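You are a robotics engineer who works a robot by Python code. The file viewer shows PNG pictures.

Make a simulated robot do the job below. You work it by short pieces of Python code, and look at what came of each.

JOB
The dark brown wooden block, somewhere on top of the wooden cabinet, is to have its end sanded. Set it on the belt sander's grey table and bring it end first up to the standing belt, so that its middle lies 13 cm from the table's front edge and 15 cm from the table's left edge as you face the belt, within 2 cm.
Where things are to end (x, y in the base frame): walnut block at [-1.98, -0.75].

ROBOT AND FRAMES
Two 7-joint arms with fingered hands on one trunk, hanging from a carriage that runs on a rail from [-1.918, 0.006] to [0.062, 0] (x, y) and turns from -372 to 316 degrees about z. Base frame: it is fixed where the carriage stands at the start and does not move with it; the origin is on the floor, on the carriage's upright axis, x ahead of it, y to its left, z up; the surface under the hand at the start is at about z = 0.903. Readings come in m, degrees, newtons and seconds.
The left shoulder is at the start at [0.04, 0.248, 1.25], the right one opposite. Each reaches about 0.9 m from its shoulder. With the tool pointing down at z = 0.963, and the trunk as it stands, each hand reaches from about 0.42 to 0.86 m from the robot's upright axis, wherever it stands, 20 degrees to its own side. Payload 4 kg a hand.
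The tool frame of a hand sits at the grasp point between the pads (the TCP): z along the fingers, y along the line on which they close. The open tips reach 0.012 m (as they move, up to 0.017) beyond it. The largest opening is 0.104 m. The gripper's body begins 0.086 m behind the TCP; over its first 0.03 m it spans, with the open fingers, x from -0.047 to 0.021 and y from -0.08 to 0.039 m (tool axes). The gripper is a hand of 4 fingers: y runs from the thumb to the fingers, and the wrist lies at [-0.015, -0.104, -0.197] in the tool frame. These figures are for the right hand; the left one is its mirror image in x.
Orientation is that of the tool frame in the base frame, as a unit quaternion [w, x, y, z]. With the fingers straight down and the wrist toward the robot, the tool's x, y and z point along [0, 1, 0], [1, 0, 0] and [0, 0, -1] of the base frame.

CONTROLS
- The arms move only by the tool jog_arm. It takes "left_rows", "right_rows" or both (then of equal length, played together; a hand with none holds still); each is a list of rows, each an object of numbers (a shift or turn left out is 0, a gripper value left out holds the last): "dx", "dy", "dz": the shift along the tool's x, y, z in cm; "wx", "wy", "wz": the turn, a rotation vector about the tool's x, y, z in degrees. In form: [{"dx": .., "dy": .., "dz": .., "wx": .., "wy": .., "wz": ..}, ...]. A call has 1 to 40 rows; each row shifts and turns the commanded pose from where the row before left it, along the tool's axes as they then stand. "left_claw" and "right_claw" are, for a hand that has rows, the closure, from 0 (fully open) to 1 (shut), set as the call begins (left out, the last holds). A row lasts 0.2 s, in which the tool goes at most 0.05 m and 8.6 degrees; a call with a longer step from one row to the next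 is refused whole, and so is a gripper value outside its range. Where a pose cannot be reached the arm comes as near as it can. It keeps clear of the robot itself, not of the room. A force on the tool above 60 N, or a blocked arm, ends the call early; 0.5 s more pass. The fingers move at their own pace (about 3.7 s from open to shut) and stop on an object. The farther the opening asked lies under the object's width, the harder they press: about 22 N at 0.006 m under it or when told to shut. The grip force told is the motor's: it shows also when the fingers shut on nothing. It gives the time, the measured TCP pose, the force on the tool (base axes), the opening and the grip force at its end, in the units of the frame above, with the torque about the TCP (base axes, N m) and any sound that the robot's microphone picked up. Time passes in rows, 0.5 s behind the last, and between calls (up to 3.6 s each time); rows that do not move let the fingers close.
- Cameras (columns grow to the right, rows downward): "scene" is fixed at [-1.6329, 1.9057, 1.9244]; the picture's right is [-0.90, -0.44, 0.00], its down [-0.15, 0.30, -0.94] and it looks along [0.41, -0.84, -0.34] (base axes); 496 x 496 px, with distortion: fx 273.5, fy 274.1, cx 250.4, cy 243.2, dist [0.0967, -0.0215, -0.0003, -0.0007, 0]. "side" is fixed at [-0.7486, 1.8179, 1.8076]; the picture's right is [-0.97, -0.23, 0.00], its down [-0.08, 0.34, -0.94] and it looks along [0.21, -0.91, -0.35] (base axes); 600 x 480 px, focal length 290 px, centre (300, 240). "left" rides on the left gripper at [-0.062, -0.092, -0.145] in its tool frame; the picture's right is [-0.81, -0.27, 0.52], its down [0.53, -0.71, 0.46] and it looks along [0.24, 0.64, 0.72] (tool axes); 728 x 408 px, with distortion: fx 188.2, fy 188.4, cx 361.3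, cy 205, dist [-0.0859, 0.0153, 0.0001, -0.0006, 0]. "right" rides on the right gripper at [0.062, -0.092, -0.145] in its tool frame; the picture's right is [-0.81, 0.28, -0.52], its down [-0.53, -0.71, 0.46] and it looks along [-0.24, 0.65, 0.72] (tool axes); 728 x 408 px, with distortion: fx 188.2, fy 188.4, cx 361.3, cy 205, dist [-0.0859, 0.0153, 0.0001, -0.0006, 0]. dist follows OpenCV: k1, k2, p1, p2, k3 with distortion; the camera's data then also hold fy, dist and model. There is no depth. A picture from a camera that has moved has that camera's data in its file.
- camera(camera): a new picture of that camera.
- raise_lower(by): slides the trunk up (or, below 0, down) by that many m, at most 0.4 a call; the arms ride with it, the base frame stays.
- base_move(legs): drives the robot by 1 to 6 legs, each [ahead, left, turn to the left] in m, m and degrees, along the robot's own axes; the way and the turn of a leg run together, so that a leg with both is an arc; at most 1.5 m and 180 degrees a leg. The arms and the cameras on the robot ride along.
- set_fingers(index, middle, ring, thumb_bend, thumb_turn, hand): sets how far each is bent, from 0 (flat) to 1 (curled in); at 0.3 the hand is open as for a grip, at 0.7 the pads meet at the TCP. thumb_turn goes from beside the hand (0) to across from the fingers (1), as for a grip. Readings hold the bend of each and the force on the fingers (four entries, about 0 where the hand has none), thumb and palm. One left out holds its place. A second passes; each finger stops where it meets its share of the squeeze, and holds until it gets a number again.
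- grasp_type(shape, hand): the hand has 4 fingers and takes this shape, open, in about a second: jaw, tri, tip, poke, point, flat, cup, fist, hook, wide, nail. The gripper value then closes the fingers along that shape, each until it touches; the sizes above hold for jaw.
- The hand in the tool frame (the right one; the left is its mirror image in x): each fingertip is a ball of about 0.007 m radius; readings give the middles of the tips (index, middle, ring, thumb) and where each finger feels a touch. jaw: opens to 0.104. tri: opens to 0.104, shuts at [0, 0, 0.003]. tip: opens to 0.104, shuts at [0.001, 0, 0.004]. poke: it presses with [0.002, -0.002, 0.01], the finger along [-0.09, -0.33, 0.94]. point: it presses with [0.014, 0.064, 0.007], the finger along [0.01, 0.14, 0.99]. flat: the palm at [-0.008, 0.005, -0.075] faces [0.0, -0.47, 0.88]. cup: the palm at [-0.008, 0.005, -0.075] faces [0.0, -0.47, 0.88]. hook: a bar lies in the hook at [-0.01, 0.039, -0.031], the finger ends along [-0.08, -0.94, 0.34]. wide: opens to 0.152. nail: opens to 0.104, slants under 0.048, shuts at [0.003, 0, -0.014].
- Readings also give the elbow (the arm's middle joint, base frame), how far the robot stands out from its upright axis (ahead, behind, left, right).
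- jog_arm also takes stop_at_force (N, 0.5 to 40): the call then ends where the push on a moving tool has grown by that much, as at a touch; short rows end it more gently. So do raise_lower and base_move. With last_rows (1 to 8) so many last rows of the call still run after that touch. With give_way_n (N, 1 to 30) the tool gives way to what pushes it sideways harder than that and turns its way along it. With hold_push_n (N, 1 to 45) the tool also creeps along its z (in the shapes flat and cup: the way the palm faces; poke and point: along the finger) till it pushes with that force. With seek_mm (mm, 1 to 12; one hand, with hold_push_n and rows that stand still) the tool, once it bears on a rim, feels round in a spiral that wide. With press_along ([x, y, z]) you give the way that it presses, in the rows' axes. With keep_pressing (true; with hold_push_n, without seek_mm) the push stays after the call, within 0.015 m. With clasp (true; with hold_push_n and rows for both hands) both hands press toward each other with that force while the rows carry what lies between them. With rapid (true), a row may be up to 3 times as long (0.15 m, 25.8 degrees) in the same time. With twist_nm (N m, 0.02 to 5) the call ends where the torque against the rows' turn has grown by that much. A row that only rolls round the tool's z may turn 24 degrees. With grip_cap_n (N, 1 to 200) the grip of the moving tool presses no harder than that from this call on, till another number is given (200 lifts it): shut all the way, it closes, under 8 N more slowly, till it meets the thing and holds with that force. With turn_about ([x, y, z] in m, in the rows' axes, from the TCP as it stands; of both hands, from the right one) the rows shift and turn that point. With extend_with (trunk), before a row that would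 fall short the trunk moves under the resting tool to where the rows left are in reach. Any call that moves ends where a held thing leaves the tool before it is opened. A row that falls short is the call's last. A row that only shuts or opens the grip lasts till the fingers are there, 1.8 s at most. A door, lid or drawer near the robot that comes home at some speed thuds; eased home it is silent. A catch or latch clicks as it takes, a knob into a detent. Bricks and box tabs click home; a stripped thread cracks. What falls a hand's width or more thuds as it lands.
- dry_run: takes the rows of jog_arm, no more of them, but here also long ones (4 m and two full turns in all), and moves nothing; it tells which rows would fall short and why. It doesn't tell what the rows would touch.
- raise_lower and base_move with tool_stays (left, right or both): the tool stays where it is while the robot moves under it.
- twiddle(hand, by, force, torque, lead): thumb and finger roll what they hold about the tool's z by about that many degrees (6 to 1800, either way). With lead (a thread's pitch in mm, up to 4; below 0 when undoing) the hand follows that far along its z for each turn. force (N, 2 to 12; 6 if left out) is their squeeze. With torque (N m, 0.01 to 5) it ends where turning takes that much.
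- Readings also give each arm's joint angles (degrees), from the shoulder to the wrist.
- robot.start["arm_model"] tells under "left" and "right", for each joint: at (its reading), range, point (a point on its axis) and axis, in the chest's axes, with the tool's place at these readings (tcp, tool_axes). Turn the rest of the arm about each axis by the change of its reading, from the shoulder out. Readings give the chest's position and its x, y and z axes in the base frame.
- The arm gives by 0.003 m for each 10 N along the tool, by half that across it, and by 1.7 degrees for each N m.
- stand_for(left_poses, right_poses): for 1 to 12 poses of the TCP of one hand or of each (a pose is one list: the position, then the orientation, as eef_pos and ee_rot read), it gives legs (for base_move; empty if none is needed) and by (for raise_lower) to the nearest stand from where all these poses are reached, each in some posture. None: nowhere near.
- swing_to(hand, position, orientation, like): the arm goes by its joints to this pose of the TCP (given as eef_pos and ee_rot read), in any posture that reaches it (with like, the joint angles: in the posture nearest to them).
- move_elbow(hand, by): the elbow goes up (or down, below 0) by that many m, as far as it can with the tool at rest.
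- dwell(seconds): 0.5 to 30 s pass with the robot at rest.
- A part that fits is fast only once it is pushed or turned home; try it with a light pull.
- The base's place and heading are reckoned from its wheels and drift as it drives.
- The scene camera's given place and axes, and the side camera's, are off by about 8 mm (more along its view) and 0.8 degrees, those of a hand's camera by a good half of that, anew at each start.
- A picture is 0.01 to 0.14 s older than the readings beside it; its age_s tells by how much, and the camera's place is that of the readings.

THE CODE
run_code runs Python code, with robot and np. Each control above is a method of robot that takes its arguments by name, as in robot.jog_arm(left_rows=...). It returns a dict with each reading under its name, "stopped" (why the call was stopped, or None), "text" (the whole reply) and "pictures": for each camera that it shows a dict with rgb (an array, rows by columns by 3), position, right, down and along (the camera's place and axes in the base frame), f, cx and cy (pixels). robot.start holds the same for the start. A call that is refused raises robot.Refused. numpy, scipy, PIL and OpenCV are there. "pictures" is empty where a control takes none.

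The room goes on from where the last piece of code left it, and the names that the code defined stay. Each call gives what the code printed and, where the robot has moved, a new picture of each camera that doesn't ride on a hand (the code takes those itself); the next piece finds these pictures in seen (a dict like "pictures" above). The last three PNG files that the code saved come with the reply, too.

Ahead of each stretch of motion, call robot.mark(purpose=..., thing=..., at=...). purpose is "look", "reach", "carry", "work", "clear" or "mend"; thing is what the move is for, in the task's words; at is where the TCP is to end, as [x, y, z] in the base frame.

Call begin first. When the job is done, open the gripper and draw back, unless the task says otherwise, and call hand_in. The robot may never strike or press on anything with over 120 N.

Request:
begin()

```text
The code runs in /workdir/runs/start0.
t: 0.0
left_eef_pos: [0.4314, 0.4498, 1.1432]
left_ee_rot: [-0.001, 0.708, 0.707, 0.0]
left_force: [-0.2, -0.3, -0.2]
left_ft_torque: [-0.01, 0.03, 0.01]
left_finger_gap: 0.1035
left_finger_force: 0.1
left_shape: jaw
left_bend: [0.3, 0.3, 0.3, 0.3, 0.97]
left_finger forces: [0.0, 0.0, 0.0, 0.1, 0.1, 0.0]
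left_fingertips: [[-0.0061, 0.0584, 0.0032], [0.0113, 0.059, 0.0043], [0.0276, 0.0589, -0.0002], [0.0003, -0.0596, 0.0018]]
left_joint angles: [-8.7, 67.8, 37.2, 124.4, 71.4, -90.0, 19.5]
left_elbow: [0.0465, 0.5597, 1.1408]
right_eef_pos: [0.6329, 0.0614, 1.1849]
right_ee_rot: [0.0, 0.708, 0.706, 0.0]
right_force: [-0.8, 0.4, 0.2]
right_ft_torque: [0.01, 0.0, 0.02]
right_finger_gap: 0.1038
right_finger_force: 0.1
right_shape: jaw
right_bend: [0.3, 0.3, 0.3, 0.3, 0.97]
right_finger forces: [0.0, 0.0, 0.0, 0.0, 0.1, 0.1]
right_fingertips: [[0.0055, 0.0579, 0.0033], [-0.011, 0.0585, 0.0036], [-0.0281, 0.0592, -0.0008], [-0.0003, -0.0592, 0.0013]]
right_joint angles: [97.5, 6.1, -78.9, 71.1, -120.1, 87.1, -117.1]
right_elbow: [0.3616, -0.2531, 1.2991]
trunk travel left (down, up): [-0.452, 0.311]
robot x, y, heading: [-0.0011, -0.0022, -0.0]
stands out: [0.709, 0.094, 0.63, 0.326]
chest position: [0.0005, -0.0003, 1.2495]
chest axes: [[1.0, 0.0, 0.0], [0.0, 1.0, 0.0], [0.0, 0.0, 1.0]]
at 0 s; pictures: scene, side
```

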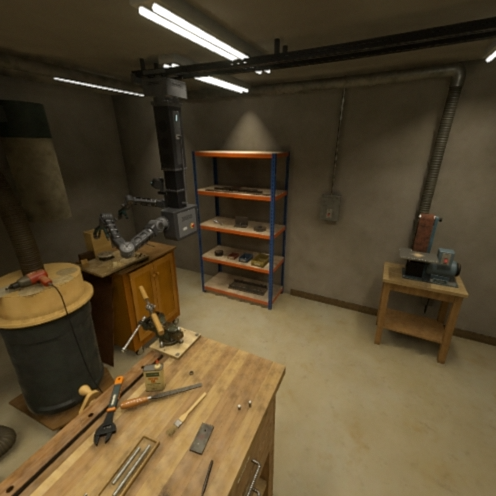

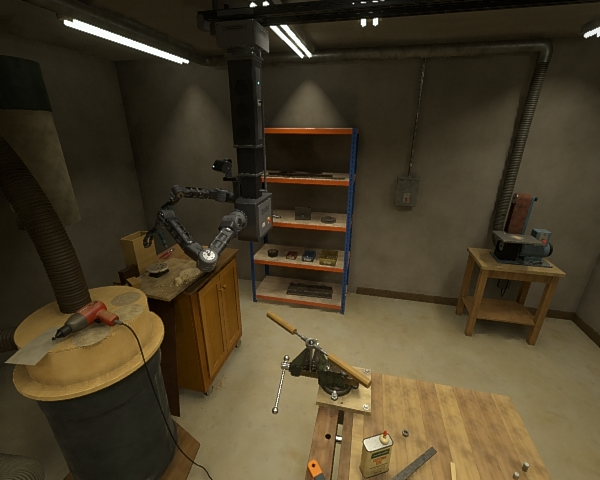

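```python
import numpy as np, cv2
from PIL import Image
print(robot.start.keys())
P={}
for c in ['scene','side','left','right']:
    r=robot.camera(camera=c)
    p=r['pictures'][c]; P[c]=p
    print(c,{k:v for k,v in p.items() if k!='rgb'})
def save(p,name,box=None,s=1):
    im=Image.fromarray(np.asarray(p['rgb']).astype(np.uint8))
    if box: im=im.crop(box)
    im=im.resize((int(im.width*s),int(im.height*s)),Image.BICUBIC)
    im.save(name)
save(P['left'],'l.png',s=2);save(P['right'],'r.png',s=2)
save(P['side'],'s.png',(100,170,280,330),6)
print(robot.start['arm_model'])
```

```text
dict_keys(['stopped', 'text', 't', 'left_eef_pos', 'left_ee_rot', 'left_force', 'left_ft_torque', 'left_finger_gap', 'left_finger_force', 'left_shape', 'left_bend', 'left_finger forces', 'left_fingertips', 'left_joint angles', 'left_elbow', 'right_eef_pos', 'right_ee_rot', 'right_force', 'right_ft_torque', 'right_finger_gap', 'right_finger_force', 'right_shape', 'right_bend', 'right_finger forces', 'right_fingertips', 'right_joint angles', 'right_elbow', 'trunk travel left (down, up)', 'robot x, y, heading', 'stands out', 'chest position', 'chest axes', 'pictures', 'arm_model'])
scene {'position': array([-1.6329,  1.9057,  1.9244]), 'right': array([-0.8981, -0.4397,  0.    ]), 'down': array([-0.1491,  0.3046, -0.9408]), 'along': array([ 0.4137, -0.8449, -0.3391]), 'f': 273.5, 'cx': 250.4, 'cy': 243.2, 'fy': 274.1, 'dist': array([ 0.0967, -0.0215, -0.0003, -0.0007,  0.    ]), 'model': 'radial', 'age_s': 0.029}
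side {'position': array([-0.7486,  1.8179,  1.8076]), 'right': array([-0.974 , -0.2264,  0.    ]), 'down': array([-0.0799,  0.3439, -0.9356]), 'along': array([ 0.2118, -0.9113, -0.353 ]), 'f': 290.3, 'cx': 300.0, 'cy': 240.0, 'age_s': 0.035}
left {'position': array([0.339 , 0.3894, 1.2871]), 'right': array([-0.2769, -0.8097, -0.5174]), 'down': array([-0.7124,  0.5343, -0.455 ]), 'along': array([ 0.6448,  0.2426, -0.7248]), 'f': 188.2, 'cx': 361.3, 'cy': 205.0, 'fy': 188.4, 'dist': array([-0.0859,  0.0153,  0.0001, -0.0006,  0.    ]), 'model': 'radial', 'age_s': 0.022}
right {'position': array([0.5416, 0.1228, 1.3299]), 'right': array([ 0.2739, -0.8109,  0.5171]), 'down': array([-0.7133, -0.5319, -0.4562]), 'along': array([ 0.6451, -0.244 , -0.7241]), 'f': 188.2, 'cx': 361.3, 'cy': 205.0, 'fy': 188.4, 'dist': array([-0.0859,  0.0153,  0.0001, -0.0006,  0.    ]), 'model': 'radial', 'age_s': 0.032}
{'left': {'at': [-8.74, 67.75, 37.16, 124.45, 71.37, -90.02, 19.52], 'range': [[-66.0, 170.0], [-23.0, 147.0], [-147.0, 147.0], [2.0, 144.0], [-164.0, 164.0], [-115.0, 115.0], [-172.0, 172.0]], 'point': [[0.04, 0.1765, 0.0], [0.04, 0.2483, 0.0], [0.0344, 0.3384, -0.0364], [0.0482, 0.5556, -0.1081], [0.1465, 0.5454, -0.0463], [0.3263, 0.4653, 0.0893], [0.3594, 0.4653, 0.0454]], 'axis': [[0.0, -1.0, 0.0], [0.9884, 0.0, -0.152], [0.0575, -0.9256, 0.3742], [0.4849, -0.3017, -0.8209], [-0.7522, 0.335, -0.5674], [-0.2679, -0.9422, -0.2011], [-0.6018, 0.0006, 0.7986]], 'slides': [False, False, False, False, False, False, False], 'tcp': [0.4307, 0.4502, -0.1079], 'tool_axes': [[0.001, 1.0, 0.0], [1.0, -0.001, 0.0], [0.0, 0.0, -1.0]]}, 'right': {'at': [97.47, 6.14, -78.95, 71.08, -120.13, 87.13, -117.1], 'range': [[-66.0, 170.0], [-23.0, 147.0], [-147.0, 147.0], [2.0, 144.0], [-164.0, 164.0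], [-115.0, 115.0], [-172.0, 172.0]], 'point': [[0.04, -0.1765, 0.0], [0.04, -0.2483, 0.0], [0.136, -0.2587, 0.0126], [0.3623, -0.253, 0.0482], [0.4346, -0.1659, 0.0764], [0.5289, 0.0465, 0.1324], [0.562, 0.0465, 0.0885]], 'axis': [[0.0, -1.0, 0.0], [0.13, 0.0, -0.9915], [0.9858, -0.107, 0.1293], [-0.1479, -0.1906, 0.9705], [0.3945, 0.8884, 0.2346], [-0.7101, 0.4568, -0.5357], [0.6022, -0.0002, -0.7984]], 'slides': [False, False, False, False, False, False, False], 'tcp': [0.6334, 0.0615, -0.0648], 'tool_axes': [[0.0012, 1.0, 0.0006], [1.0, -0.0012, 0.0004], [0.0004, 0.0006, -1.0]]}}
at 0 s; pictures: l.png, r.png, s.png
```

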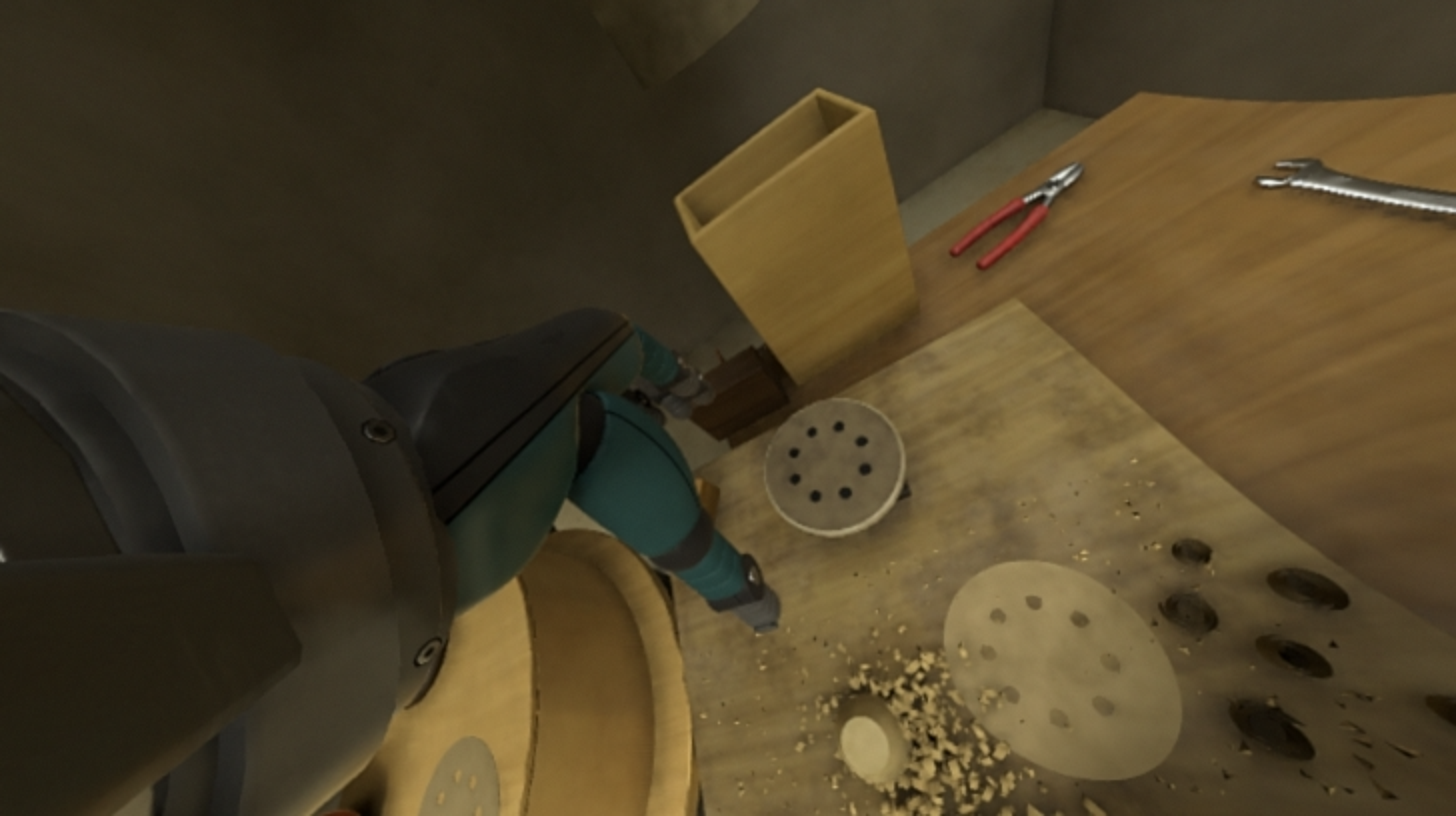

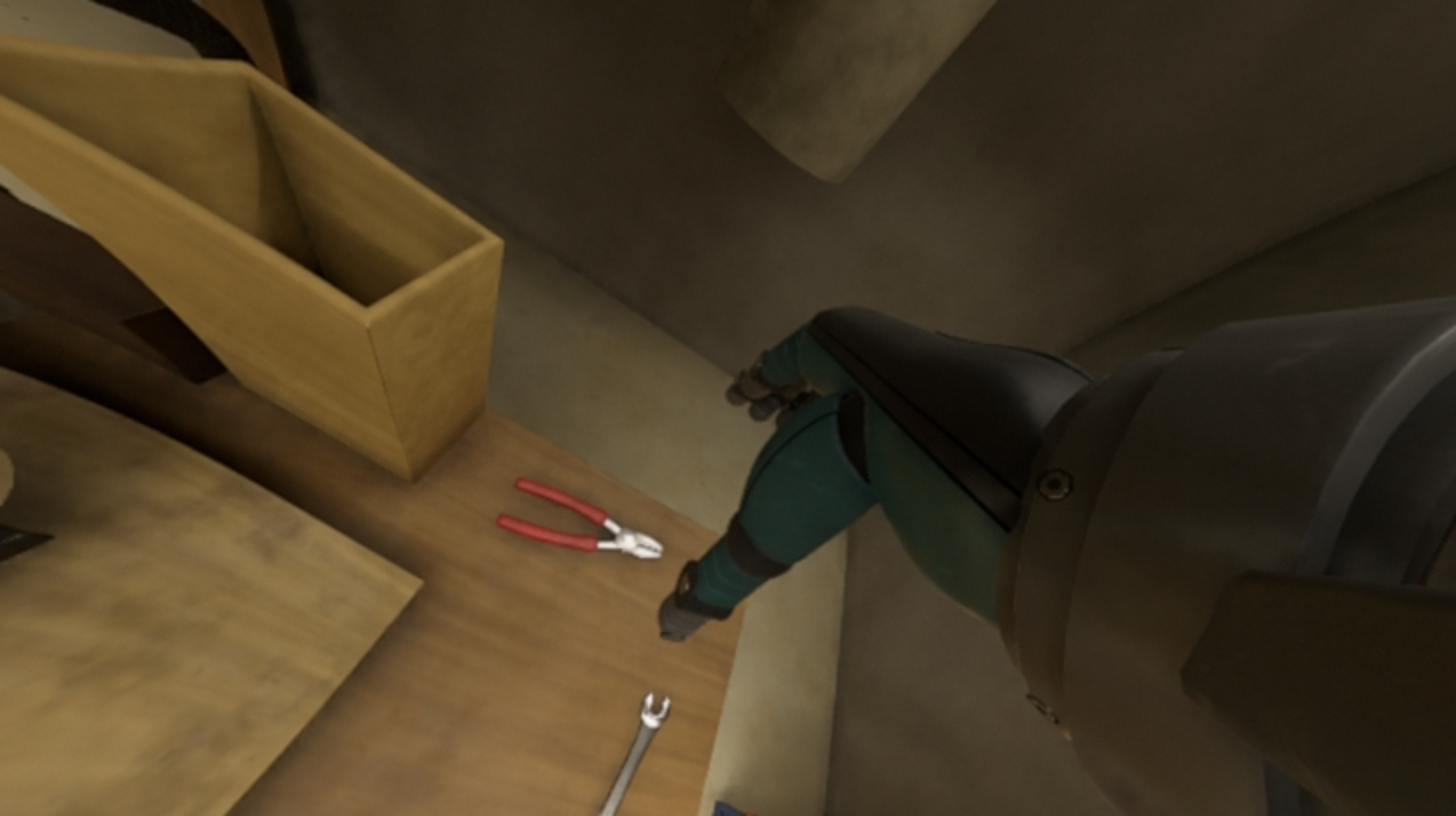

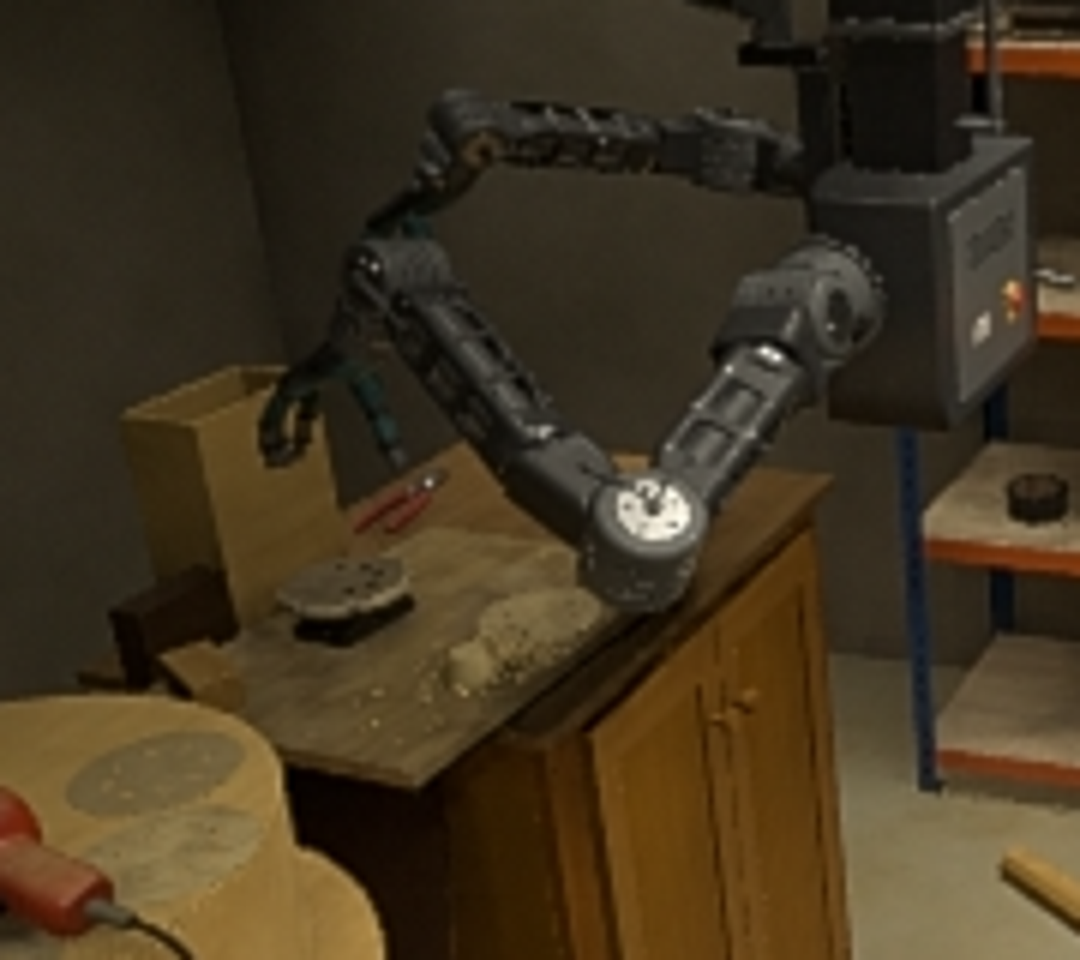

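```python
def save(p,name,box=None,s=1,g=1.0,grid=0):
    a=np.asarray(p['rgb']).astype(float)/255
    a=(a**g*255).clip(0,255).astype(np.uint8)
    im=Image.fromarray(a)
    if box: im=im.crop(box)
    im=im.resize((int(im.width*s),int(im.height*s)),Image.BICUBIC)
    if grid:
        from PIL import ImageDraw
        d=ImageDraw.Draw(im); x0,y0=(box[0],box[1]) if box else (0,0)
        for x in range((x0//grid+1)*grid, x0+int(im.width/s), grid):
            X=(x-x0+0.5)*s; d.line([(X,0),(X,8)],fill='yellow'); d.text((X+2,8),str(x),fill='yellow')
        for y in range((y0//grid+1)*grid, y0+int(im.height/s), grid):
            Y=(y-y0+0.5)*s; d.line([(0,Y),(8,Y)],fill='yellow'); d.text((10,Y-5),str(y),fill='yellow')
    im.save(name); return im
def KD(p):
    K=np.array([[p['f'],0,p['cx']],[0,p.get('fy',p['f']),p['cy']],[0,0,1.]])
    D=np.array(p.get('dist',np.zeros(5)),float)
    return K,D
def Rm(p): return np.array([p['right'],p['down'],p['along']]).T
def ray(p,u,v):
    K,D=KD(p)
    n=cv2.undistortPointsIter(np.array([[[u,v]]],float),K,D,None,None,(3,100,1e-9))[0,0]
    d=Rm(p)@np.array([n[0],n[1],1]); return d/np.linalg.norm(d)
def onz(p,u,v,z):
    d=ray(p,u,v); o=np.array(p['position']); return o+d*(z-o[2])/d[2]
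def proj(p,X):
    X=np.atleast_2d(X).astype(float); c=(X-p['position'])@Rm(p)
    K,D=KD(p)
    return cv2.projectPoints(c,np.zeros(3),np.zeros(3),K,D)[0][:,0]
def tri(*obs):
    A=np.zeros((3,3));b=np.zeros(3)
    for p,u,v in obs:
        d=ray(p,u,v);M=np.eye(3)-np.outer(d,d);A+=M;b+=M@p['position']
    X=np.linalg.solve(A,b)
    return X,[np.round(proj(p,X)[0]-(u,v),1) for p,u,v in obs]
np.set_printoptions(precision=4,suppress=True)
save(P['left'],'l.png',(310,140,470,280),7,0.6,10)
save(P['right'],'r.png',(0,60,180,260),5,0.5,10)
save(P['side'],'s.png',(105,220,185,300),12,0.6,10)
```

```text
at 0 s; pictures: l.png, r.png, s.png
```

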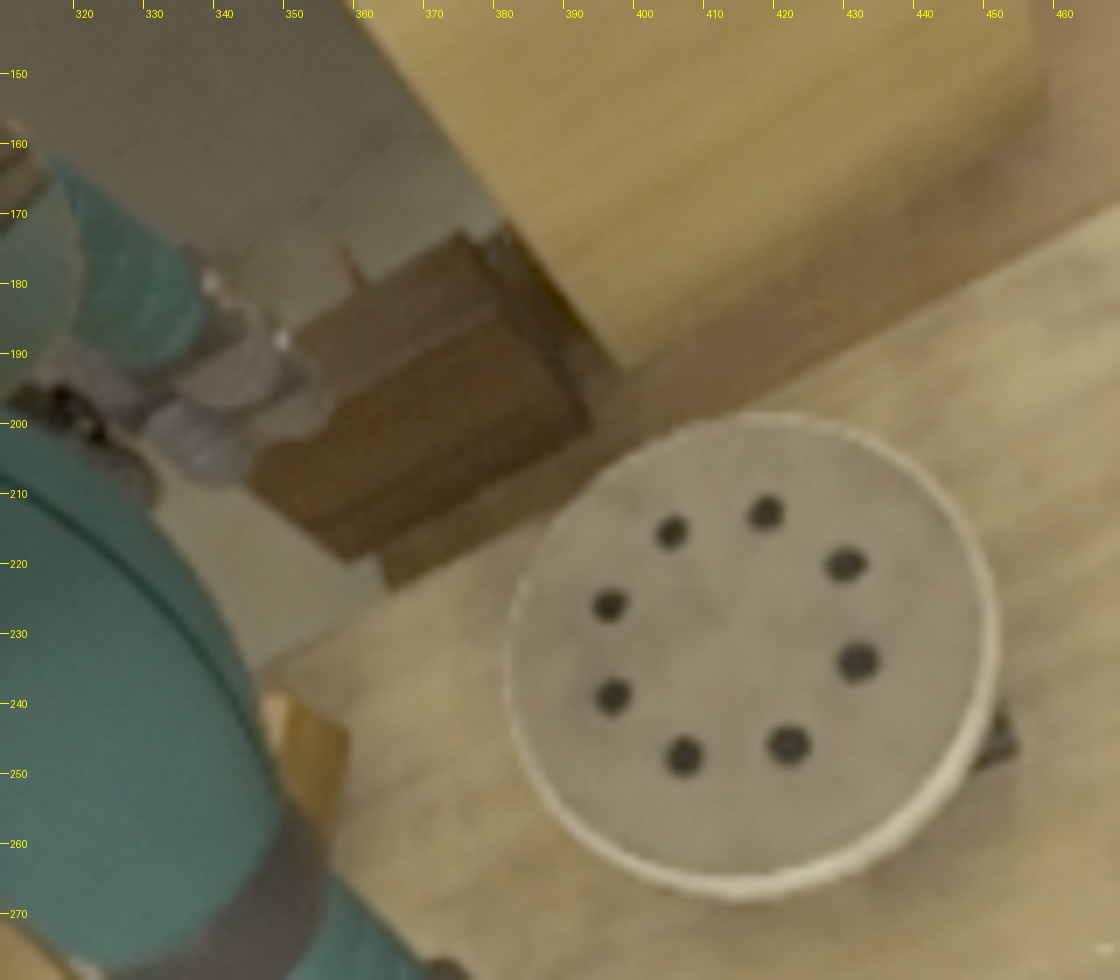

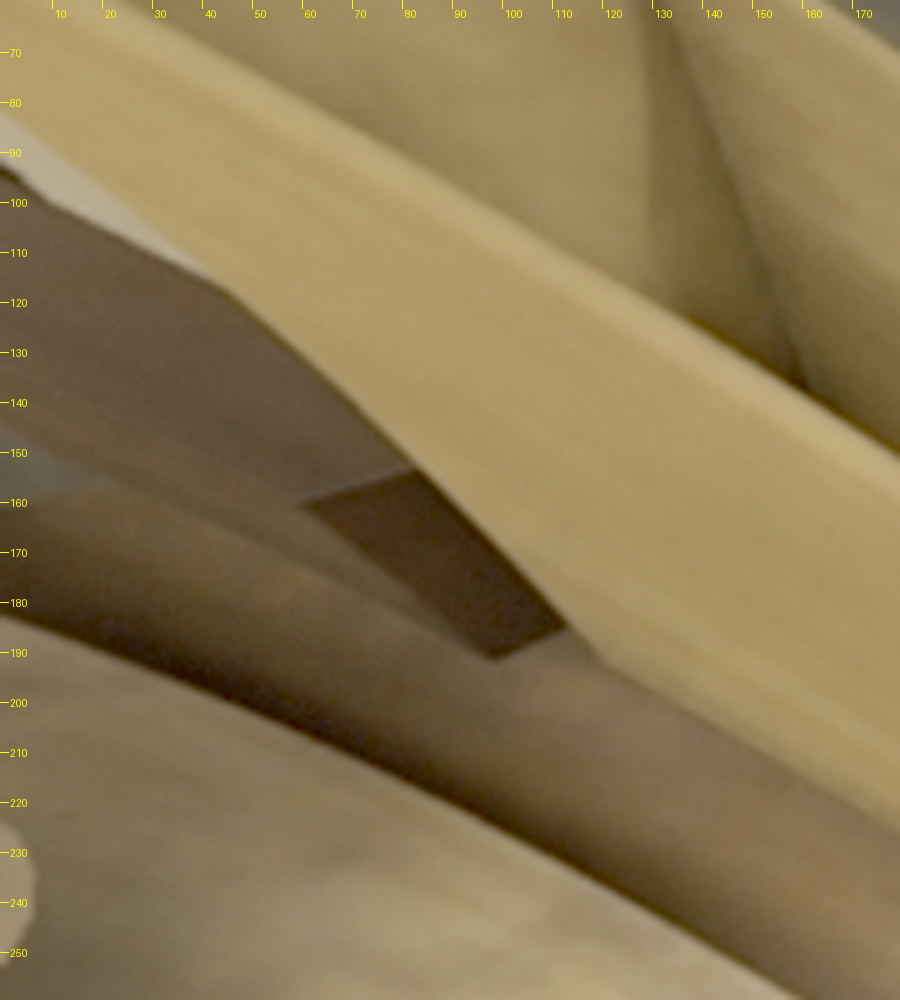

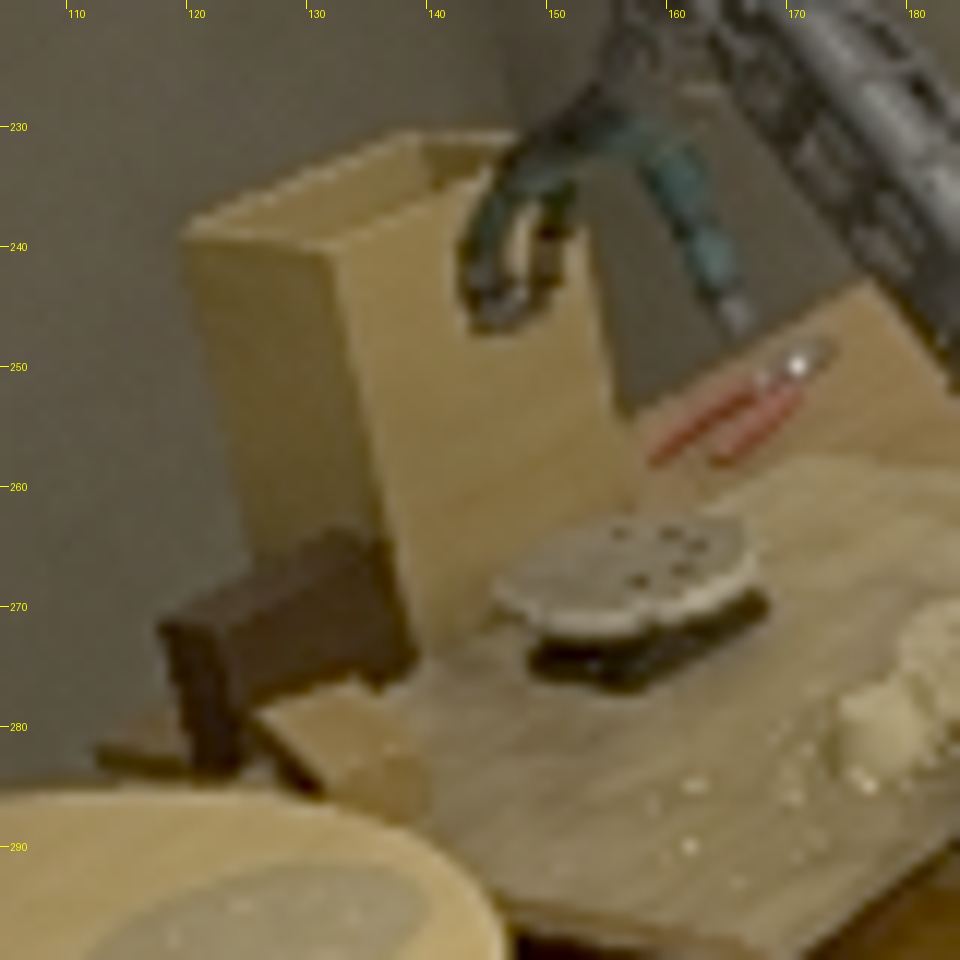

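```python
L,R,S,C=P['left'],P['right'],P['side'],P['scene']
print('nrb',tri((L,394,201),(R,98.5,191.5)),tri((L,394,201),(R,98.5,191.5),(S,139.5,275)))
print('nrt',tri((L,381,183),(R,59.5,160.5)),tri((L,381,183),(R,59.5,160.5),(S,137,265)))
print('holder nr bottom',tri((L,459,156),(R,206.5,241)))
print('holder nr top',tri((L,436,55),(R,184,157)))
print('holder fr top',tri((L,409,44.5),(R,250,120)))
print('board corner',tri((L,508.5,149),(R,211.5,291)))
print('plier tip',tri((L,540,83),(R,330,276)))
print('plier h',tri((L,476,126),(R,259,242)),tri((L,490,132),(R,250,260)))
for z in (0.88,0.89,0.903):
    print(z,onz(L,394,201,z),onz(L,359.3,219.8,z),onz(L,399,193,z),onz(L,365,223,z),onz(L,358,174,z))
save(P['side'],'s.png',(460,185,580,305),8,0.7,10)
save(P['scene'],'c.png',(370,200,480,310),9,0.7,10)
save(P['scene'],'c2.png',(70,210,160,300),10,0.6,10)
```

```text
nrb (array([0.6203, 0.4285, 0.9106]), [array([1.8, 0.7]), array([-0.6, -2.8])]) (array([0.6206, 0.4255, 0.9281]), [array([-0. , -3.5]), array([-4.7, -7.6]), array([2.3, 1.4])])
nrt (array([0.6187, 0.4258, 0.9927]), [array([1.5, 0.6]), array([-1.2, -2.7])]) (array([0.6225, 0.4264, 1.0006]), [array([-1. , -2.4]), array([-2.6, -8.7]), array([2.3, 1.3])])
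holder nr bottom (array([0.6314, 0.2438, 0.9083]), [array([1.6, 0.4]), array([-0.2, -2. ])])
holder nr top (array([0.6353, 0.2441, 1.142 ]), [array([-0.3, -0.1]), array([0.1, 0.4])])
holder fr top (array([0.728 , 0.24  , 1.1419]), [array([0.8, 0.4]), array([-0.1, -1.4])])
board corner (array([0.5612, 0.1779, 0.9327]), [array([1.3, 0.2]), array([-0.1, -1.5])])
plier tip (array([ 0.6811, -0.0078,  0.9124]), [array([ 0.9, -0. ]), array([-0.1, -0.7])])
plier h (array([0.6764, 0.164 , 0.9128]), [array([1.9, 0.3]), array([-0.2, -2.1])]) (array([0.6368, 0.1578, 0.9136]), [array([1.8, 0.3]), array([-0.2, -2. ])])
0.88 [0.6482 0.435  0.88  ] [0.658  0.5475 0.88  ] [0.6621 0.4126 0.88  ] [0.6377 0.5346 0.88  ] [0.8265 0.4966 0.88  ]
0.89 [0.6407 0.4338 0.89  ] [0.6502 0.5436 0.89  ] [0.6541 0.412  0.89  ] [0.6304 0.5311 0.89  ] [0.8145 0.494  0.89  ]
0.903 [0.6308 0.4324 0.903 ] [0.64   0.5386 0.903 ] [0.6438 0.4113 0.903 ] [0.6208 0.5264 0.903 ] [0.7989 0.4905 0.903 ]
at 0 s; pictures: s.png, c.png, c2.png
```

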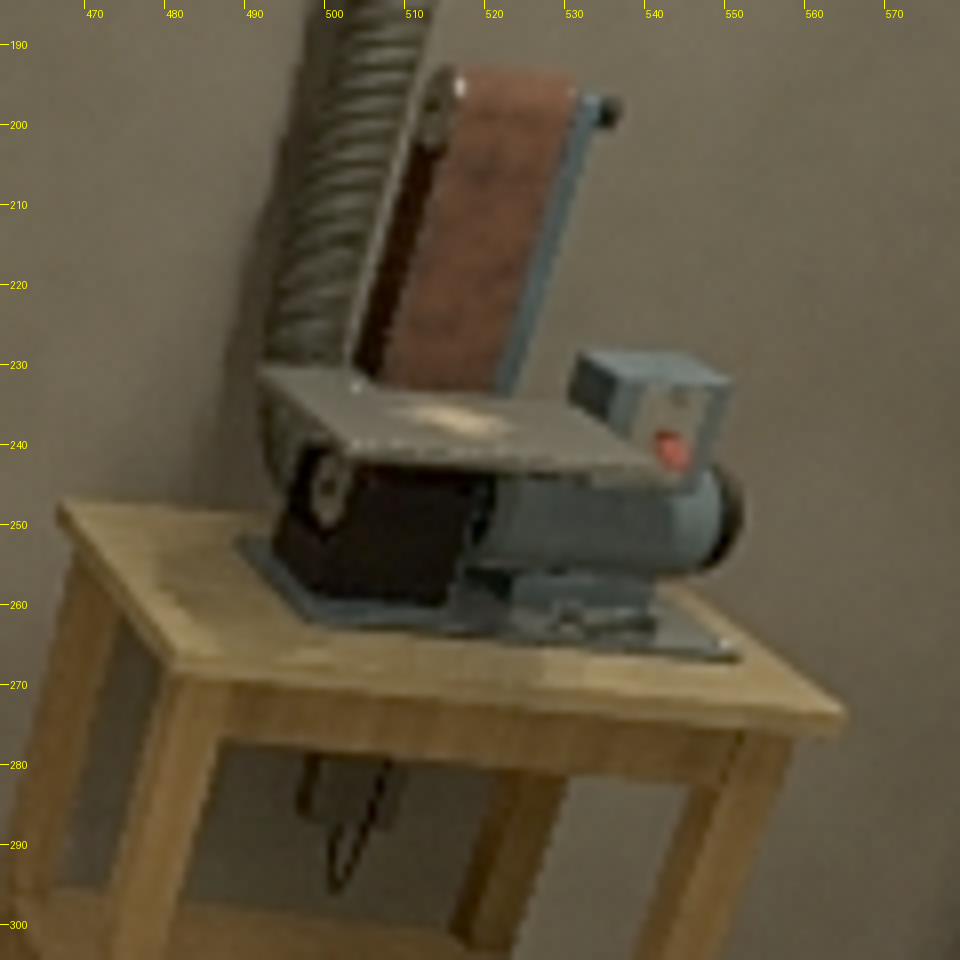

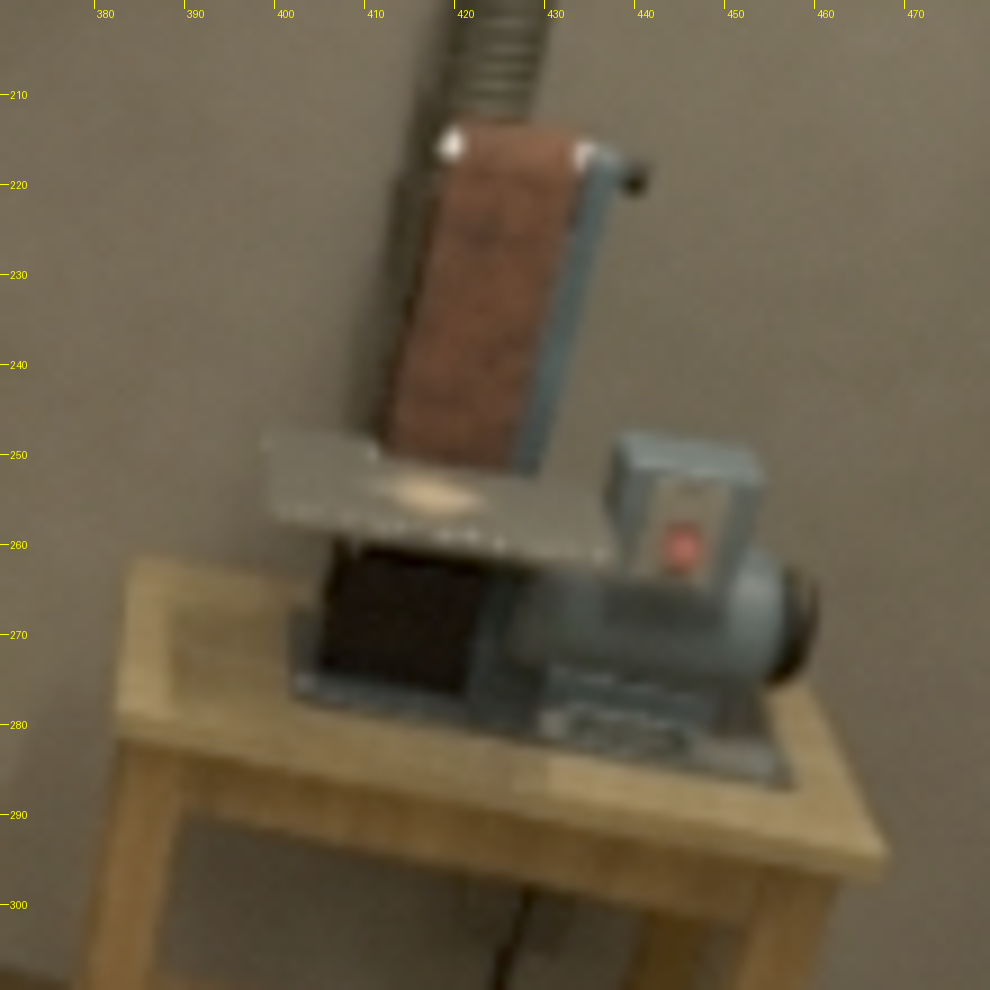

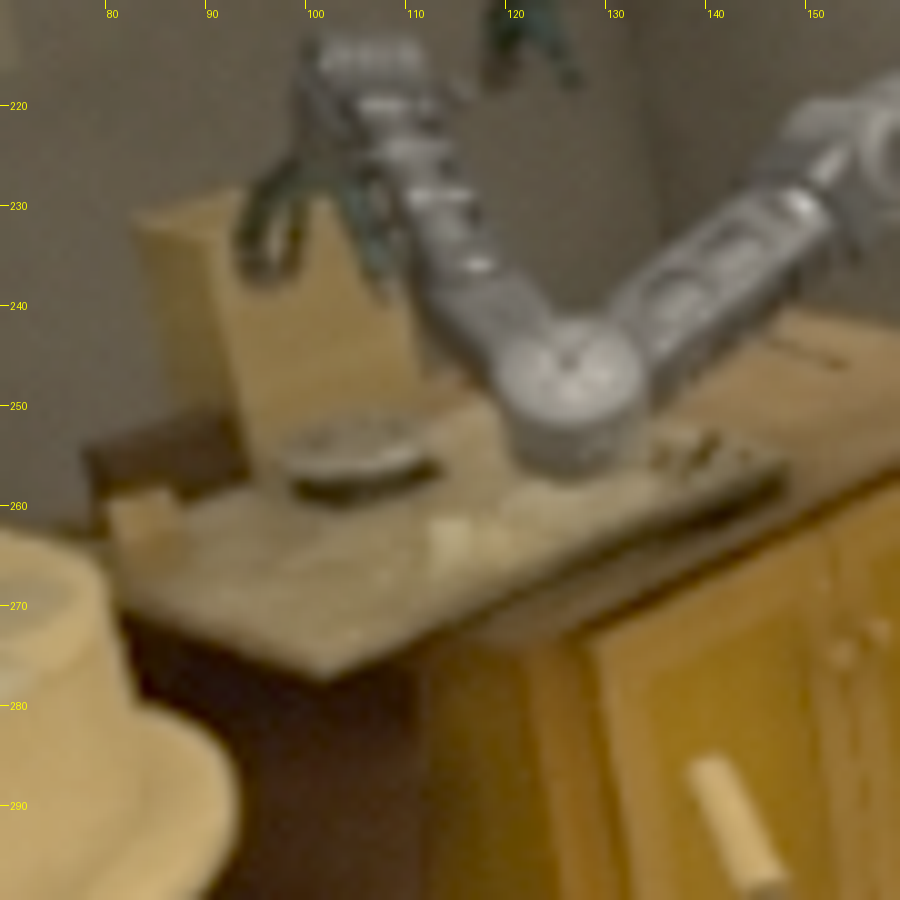

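```python
for n,a,b in [('fl',(503,239.7),(399.5,256)),('bl',(492,230.3),(398.5,247.5)),('fr',(543,242.5),(440,261.5)),('wbl',(466.5,247),(384.5,261)),('wfl',(481,267.5),(382.5,278.5)),('wfr',(565.5,273.5),(468,294)),('red',(543.3,240.7),(445.3,260.3)),('beltL',(507,232.8),(412,250.5)),('beltR',(521,233.7),(426.3,252)),('knob',(535.5,198.5),(440,219.5)),('spark',(517,195),(419.8,215.5))]:
    print(n,tri((S,*a),(C,*b)))
for z in (0.985,0.993):
    print(z,onz(L,381,183,z),onz(L,375.5,172,z),onz(L,351,185.5,z),onz(L,357,196.5,z),onz(L,345,204,z))
    print('R',onz(R,59.5,160.5,z),onz(R,83,153,z),onz(R,44,117,z),onz(R,10,101,z))
print(onz(L,346,120,1.142),onz(L,337,99,1.142))
print('board',onz(L,347,235,0.93),onz(L,508.5,149,0.93))
print('disc',tri((L,417,233),(S,157,267)))
print('wedge',tri((L,347,238),(S,125.5,279)),tri((L,359.5,243.5),(S,138,279)))
```

```text
fl (array([-1.7992, -0.5811,  1.0252]), [array([ 0. , -0.9]), array([-0.1,  0.8])])
bl (array([-1.7928, -0.7909,  1.0302]), [array([ 0. , -0.6]), array([-0.1,  0.6])])
fr (array([-2.0704, -0.5878,  1.025 ]), [array([ 0. , -1.1]), array([-0.1,  1. ])])
wbl (array([-1.7112, -1.0386,  0.78  ]), [array([ 0. , -1.1]), array([-0.1,  1. ])])
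wfl (array([-1.7085, -0.6189,  0.7687]), [array([ 0. , -1.8]), array([-0.2,  1.7])])
wfr (array([-2.2905, -0.6043,  0.7844]), [array([-0. , -1.4]), array([-0.1,  1.4])])
red (array([-2.1165, -0.6747,  1.011 ]), [array([ 0., -1.]), array([-0.1,  1. ])])
beltL (array([-1.8934, -0.7601,  1.0281]), [array([ 0. , -0.8]), array([-0.1,  0.7])])
beltR (array([-1.9948, -0.7616,  1.0297]), [array([ 0., -1.]), array([-0.1,  1. ])])
knob (array([-2.0344, -0.7797,  1.3161]), [array([ 0. , -0.8]), array([-0.1,  0.8])])
spark (array([-1.8932, -0.7602,  1.3403]), [array([ 0. , -0.7]), array([-0.1,  0.7])])
0.985 [0.63  0.429 0.985] [0.6698 0.428  0.985 ] [0.6804 0.4972 0.985 ] [0.6371 0.4928 0.985 ] [0.6389 0.5276 0.985 ]
R [0.618  0.4289 0.985 ] [0.6392 0.4281 0.985 ] [0.6606 0.4911 0.985 ] [0.6612 0.5178 0.985 ]
0.993 [0.6223 0.4279 0.993 ] [0.6611 0.427  0.993 ] [0.6714 0.4943 0.993 ] [0.6292 0.4901 0.993 ] [0.6309 0.5239 0.993 ]
R [0.6162 0.4218 0.993 ] [0.637 0.421 0.993] [0.6578 0.4825 0.993 ] [0.6585 0.5086 0.993 ]
[0.6442 0.409  1.142 ] [0.7433 0.4044 1.142 ]
board [0.5991 0.5729 0.93  ] [0.5648 0.1775 0.93  ]
disc (array([0.4854, 0.4188, 1.0042]), [array([-5.7, -3.5]), array([1.8, 0.4])])
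wedge (array([0.5824, 0.5648, 0.9757]), [array([-7. , -5.6]), array([3.3, 1.7])]) (array([0.54  , 0.5326, 0.9724]), [array([-2.4, -1.9]), array([1.1, 0.5])])
at 0 s; pictures: none, as the robot has not moved
```

```python
from scipy.spatial.transform import Rotation as Rot, Slerp
def q2R(q): return Rot.from_quat([q[1],q[2],q[3],q[0]])
def R2q(r):
    q=r.as_quat(); return [float(q[3]),float(q[0]),float(q[1]),float(q[2])]
def state():
    return robot.camera(camera='left')
def pose(h='left',s=None):
    s=s or state(); return np.array(s[h+'_eef_pos']),q2R(s[h+'_ee_rot'])
def rows_from(poses):
    rows=[]
    for (p0,r0),(p1,r1) in zip(poses[:-1],poses[1:]):
        d=r0.inv().apply(p1-p0)*100; w=(r0.inv()*r1).as_rotvec(degrees=True)
        rows.append(dict(dx=float(d[0]),dy=float(d[1]),dz=float(d[2]),wx=float(w[0]),wy=float(w[1]),wz=float(w[2])))
    return rows
def bez(ctrl,t):
    c=[np.array(x,float) for x in ctrl]
    while len(c)>1: c=[a*(1-t)+b*t for a,b in zip(c[:-1],c[1:])]
    return c[0]
def path(ctrl,r0,r1,n,ease=True):
    sl=Slerp([0,1],Rot.concatenate([r0,r1])); out=[]
    for i in range(n+1):
        t=i/n
        if ease: t=0.25*t+0.75*(3*t*t-2*t**3)
        out.append((bez(ctrl,t),sl(min(1,max(0,t)))))
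    return rows_from(out)
Rdown=Rot.from_matrix(np.array([[0,1,0],[1,0,0],[0,0,-1.]]).T)
def Rz(a): return Rot.from_euler('z',a,degrees=True)
s=state(); print(s.keys())
# room obstacles
for n,a,b in [('shelf top front right',(352,131),(273,155)),('shelf foot front right',(343,313),(270,309)),('shelf foot fl',(254,301),(203,292)),('vise stick tip',(268,314),(140,287)),('hose on drum',(76,305),(33,269))]:
    print(n,tri((S,*a),(C,*b)))
p0,r0=np.array(robot.start['left_eef_pos']),q2R(robot.start['left_ee_rot'])
print(robot.dry_run(left_rows=path([p0,[0.65,0.472,1.14],[0.65,0.472,0.955]],r0,Rz(-5)*Rdown,10))['text'])
qS=R2q(Rz(180)*Rdown)
print(robot.stand_for(left_poses=[[-1.98,-0.74,1.06]+qS,[-1.98,-0.68,1.14]+qS])['text'])
```

```text
dict_keys(['stopped', 'text', 'taken', 'pictures'])
shelf top front right (array([-0.5891, -0.7296,  1.8108]), [array([-0., -1.]), array([0. , 0.8])])
shelf foot front right (array([-0.6087, -0.7119,  0.081 ]), [array([ 0. , -0.6]), array([-0.1,  0.5])])
shelf foot fl (array([ 0.3543, -0.7172,  0.0716]), [array([-0. ,  0.1]), array([ 0. , -0.1])])
vise stick tip (array([-0.3973,  0.8771,  1.1154]), [array([ 0.1, -0.9]), array([-0.2,  0.6])])
hose on drum (array([0.4523, 0.9748, 1.0998]), [array([ 0.7, -2. ]), array([-0.6,  1.2])])
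every row is in reach
left fingertips at the last pose, as now bent (base frame): [[0.707, 0.461, 0.951], [0.709, 0.478, 0.95], [0.712, 0.495, 0.954], [0.591, 0.477, 0.952]]
legs: None
by: None
at 0 s; pictures: scene, side
```

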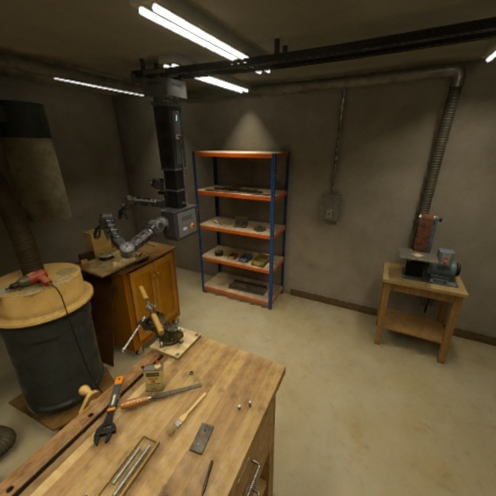

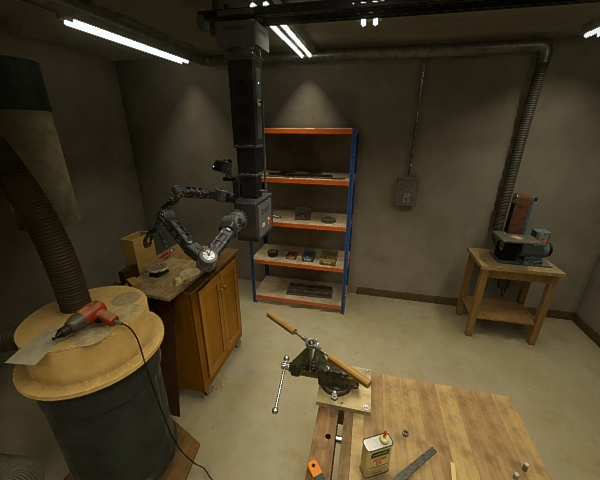

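```python
from scipy.optimize import least_squares
AM=robot.start['arm_model']
def fk(h,q):
    m=AM[h]; Rr=np.eye(3); t=np.zeros(3); pts=[]
    for i in range(7):
        a=np.array(m['axis'][i]); a=a/np.linalg.norm(a); p=np.array(m['point'][i])
        pts.append(Rr@p+t)
        Ri=Rot.from_rotvec(a*np.radians(q[i]-m['at'][i])).as_matrix()
        t=Rr@(p-Ri@p)+t; Rr=Rr@Ri
    return Rr@np.array(m['tcp'])+t, Rr@np.array(m['tool_axes']).T, np.array(pts)
def ik(h,p,r,q0=None):
    m=AM[h]; q0=np.array(m['at'] if q0 is None else q0,float); rg=np.array(m['range'])
    def f(q):
        a,b,_=fk(h,q); return np.r_[(a-p)*100,(Rot.from_matrix(b)*r.inv()).as_rotvec()*30,(q-q0)*0.001]
    s=least_squares(f,q0,bounds=(rg[:,0],rg[:,1])); return s.x,np.linalg.norm(s.fun[:6])
print(ik('left',np.array([0.65,0.472,0.955-1.2495]),Rz(-5)*Rdown))
for xr,th in [(-1.8,-120),(-1.9,-120),(-1.8,-135),(-1.9,-135),(-1.7,-150),(-1.8,-150),(-1.6,-180)]:
    p=Rz(-th).apply(np.array([-1.98-xr,-0.745,1.06-1.2495])); r=Rz(180-th)*Rdown
    q,e=ik('left',p,r); pts=fk('left',q)[2]
    print(xr,th,p,q.round(0),round(e,3),'elbow',Rz(th).apply(pts[3])+[xr,0,1.25],'rcam',Rz(th).apply(R['position'])+[xr,0,0], 'pix',proj(R,p+[0,0,1.25]).round(0))
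```

```text
(array([ 34.9352,  39.5402,  -7.0667,  75.32  ,  44.327 , -72.5548,
        -9.1413]), np.float64(0.0004182745188638513))
-1.8 -120 [ 0.7352  0.2166 -0.1895] [ 71.  11. -14.  38.  49. -88. -56.] 0.001 elbow [-1.7144 -0.4568  1.1767] rcam [-1.9645 -0.5304  1.3299] pix [[261. 165.]]
-1.9 -120 [ 0.6852  0.3032 -0.1895] [ 61.  23. -13.  56.  58. -96. -54.] 0.001 elbow [-1.7385 -0.4605  1.1315] rcam [-2.0645 -0.5304  1.3299] pix [[185. 151.]]
-1.8 -135 [ 0.6541  0.3995 -0.1895] [ 53.  34.  -9.  66.  60. -93. -44.] 0.001 elbow [-1.6916 -0.4966  1.1122] rcam [-2.0961 -0.4698  1.3299] pix [[ 85. 118.]]
-1.9 -135 [ 0.5834  0.4702 -0.1895] [ 41.  46.  -2.  76.  70. -96. -45.] 0.001 elbow [-1.7109 -0.4904  1.1006] rcam [-2.1961 -0.4698  1.3299] pix [[-504.   12.]]
-1.7 -150 [ 0.615   0.5052 -0.1895] [-66. 113.  57.  70. 125. -52. -40.] 0.001 elbow [-1.5894 -0.5571  1.295 ] rcam [-2.1076 -0.3771  1.3299] pix [[-444.  -44.]]
-1.8 -150 [ 0.5284  0.5552 -0.1895] [ 25.  58.   8.  82.  76. -89. -37.] 0.0 elbow [-1.6559 -0.5253  1.1124] rcam [-2.2076 -0.3771  1.3299] pix [[-23048.  -4430.]]
-1.6 -180 [ 0.38    0.745  -0.1895] [-12.  62.  52.  78.  73. -85. -33.] 0.0 elbow [-1.6307 -0.5468  1.1197] rcam [-2.1416 -0.1228  1.3299] pix [[524403.  70942.]]
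at 0 s; pictures: none, as the robot has not moved
```

```python
last=robot.start
def pose(h='left'): return np.array(last[h+'_eef_pos']),q2R(last[h+'_ee_rot'])
def show(r,h='left'):
    global last; last=r
    for k in ['stopped','t',h+'_eef_pos',h+'_ee_rot',h+'_force',h+'_ft_torque',h+'_finger_gap',h+'_finger_force',h+'_finger forces',h+'_fingertips',h+'_joint angles',h+'_elbow','robot x, y, heading','chest position','stands out']:
        print(k,r.get(k))
    print({k:v for k,v in r.items() if k not in robot.start and k!='pictures'})
def cam(c): return robot.camera(camera=c)['pictures'][c]
p0,r0=pose()
goal=np.array([0.645,0.472,1.04])
robot.mark(purpose='reach',thing='dark brown wooden block',at=[0.65,0.472,0.958])
show(robot.jog_arm(left_rows=path([p0,[0.63,0.472,1.15],goal],r0,Rz(-5)*Rdown,11),left_claw=0.2))
L1=cam('left');R1=cam('right')
save(L1,'l.png',None,2,0.7)
save(L1,'l2.png',(320,180,480,320),7,0.6,10)
```

```text
stopped None
t 2.7
left_eef_pos [0.6439, 0.4726, 1.0389]
left_ee_rot [0.0, 0.737, 0.675, 0.001]
left_force [-0.4, -0.5, -0.5]
left_ft_torque [0.02, -0.02, 0.01]
left_finger_gap 0.0845
left_finger_force 0.0
left_finger forces [0.0, 0.0, 0.1, 0.0, 0.0, 0.0]
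left_fingertips [[-0.0057, 0.0484, 0.004], [0.0112, 0.0488, 0.0041], [0.0268, 0.0485, -0.0001], [-0.0005, -0.0488, 0.0028]]
left_joint angles [-52.6, 122.4, 31.9, 79.5, 112.0, -33.5, 4.4]
left_elbow [0.2028, 0.5152, 1.3438]
robot x, y, heading [-0.0011, -0.0022, -0.0]
chest position [-0.0003, 0.0005, 1.2497]
stands out [0.718, 0.094, 0.589, 0.326]
{"left joints allow a turn about the tool's z of": [40.0, -100.0]}
at 3 s; pictures: scene, side, l.png, l2.png
```

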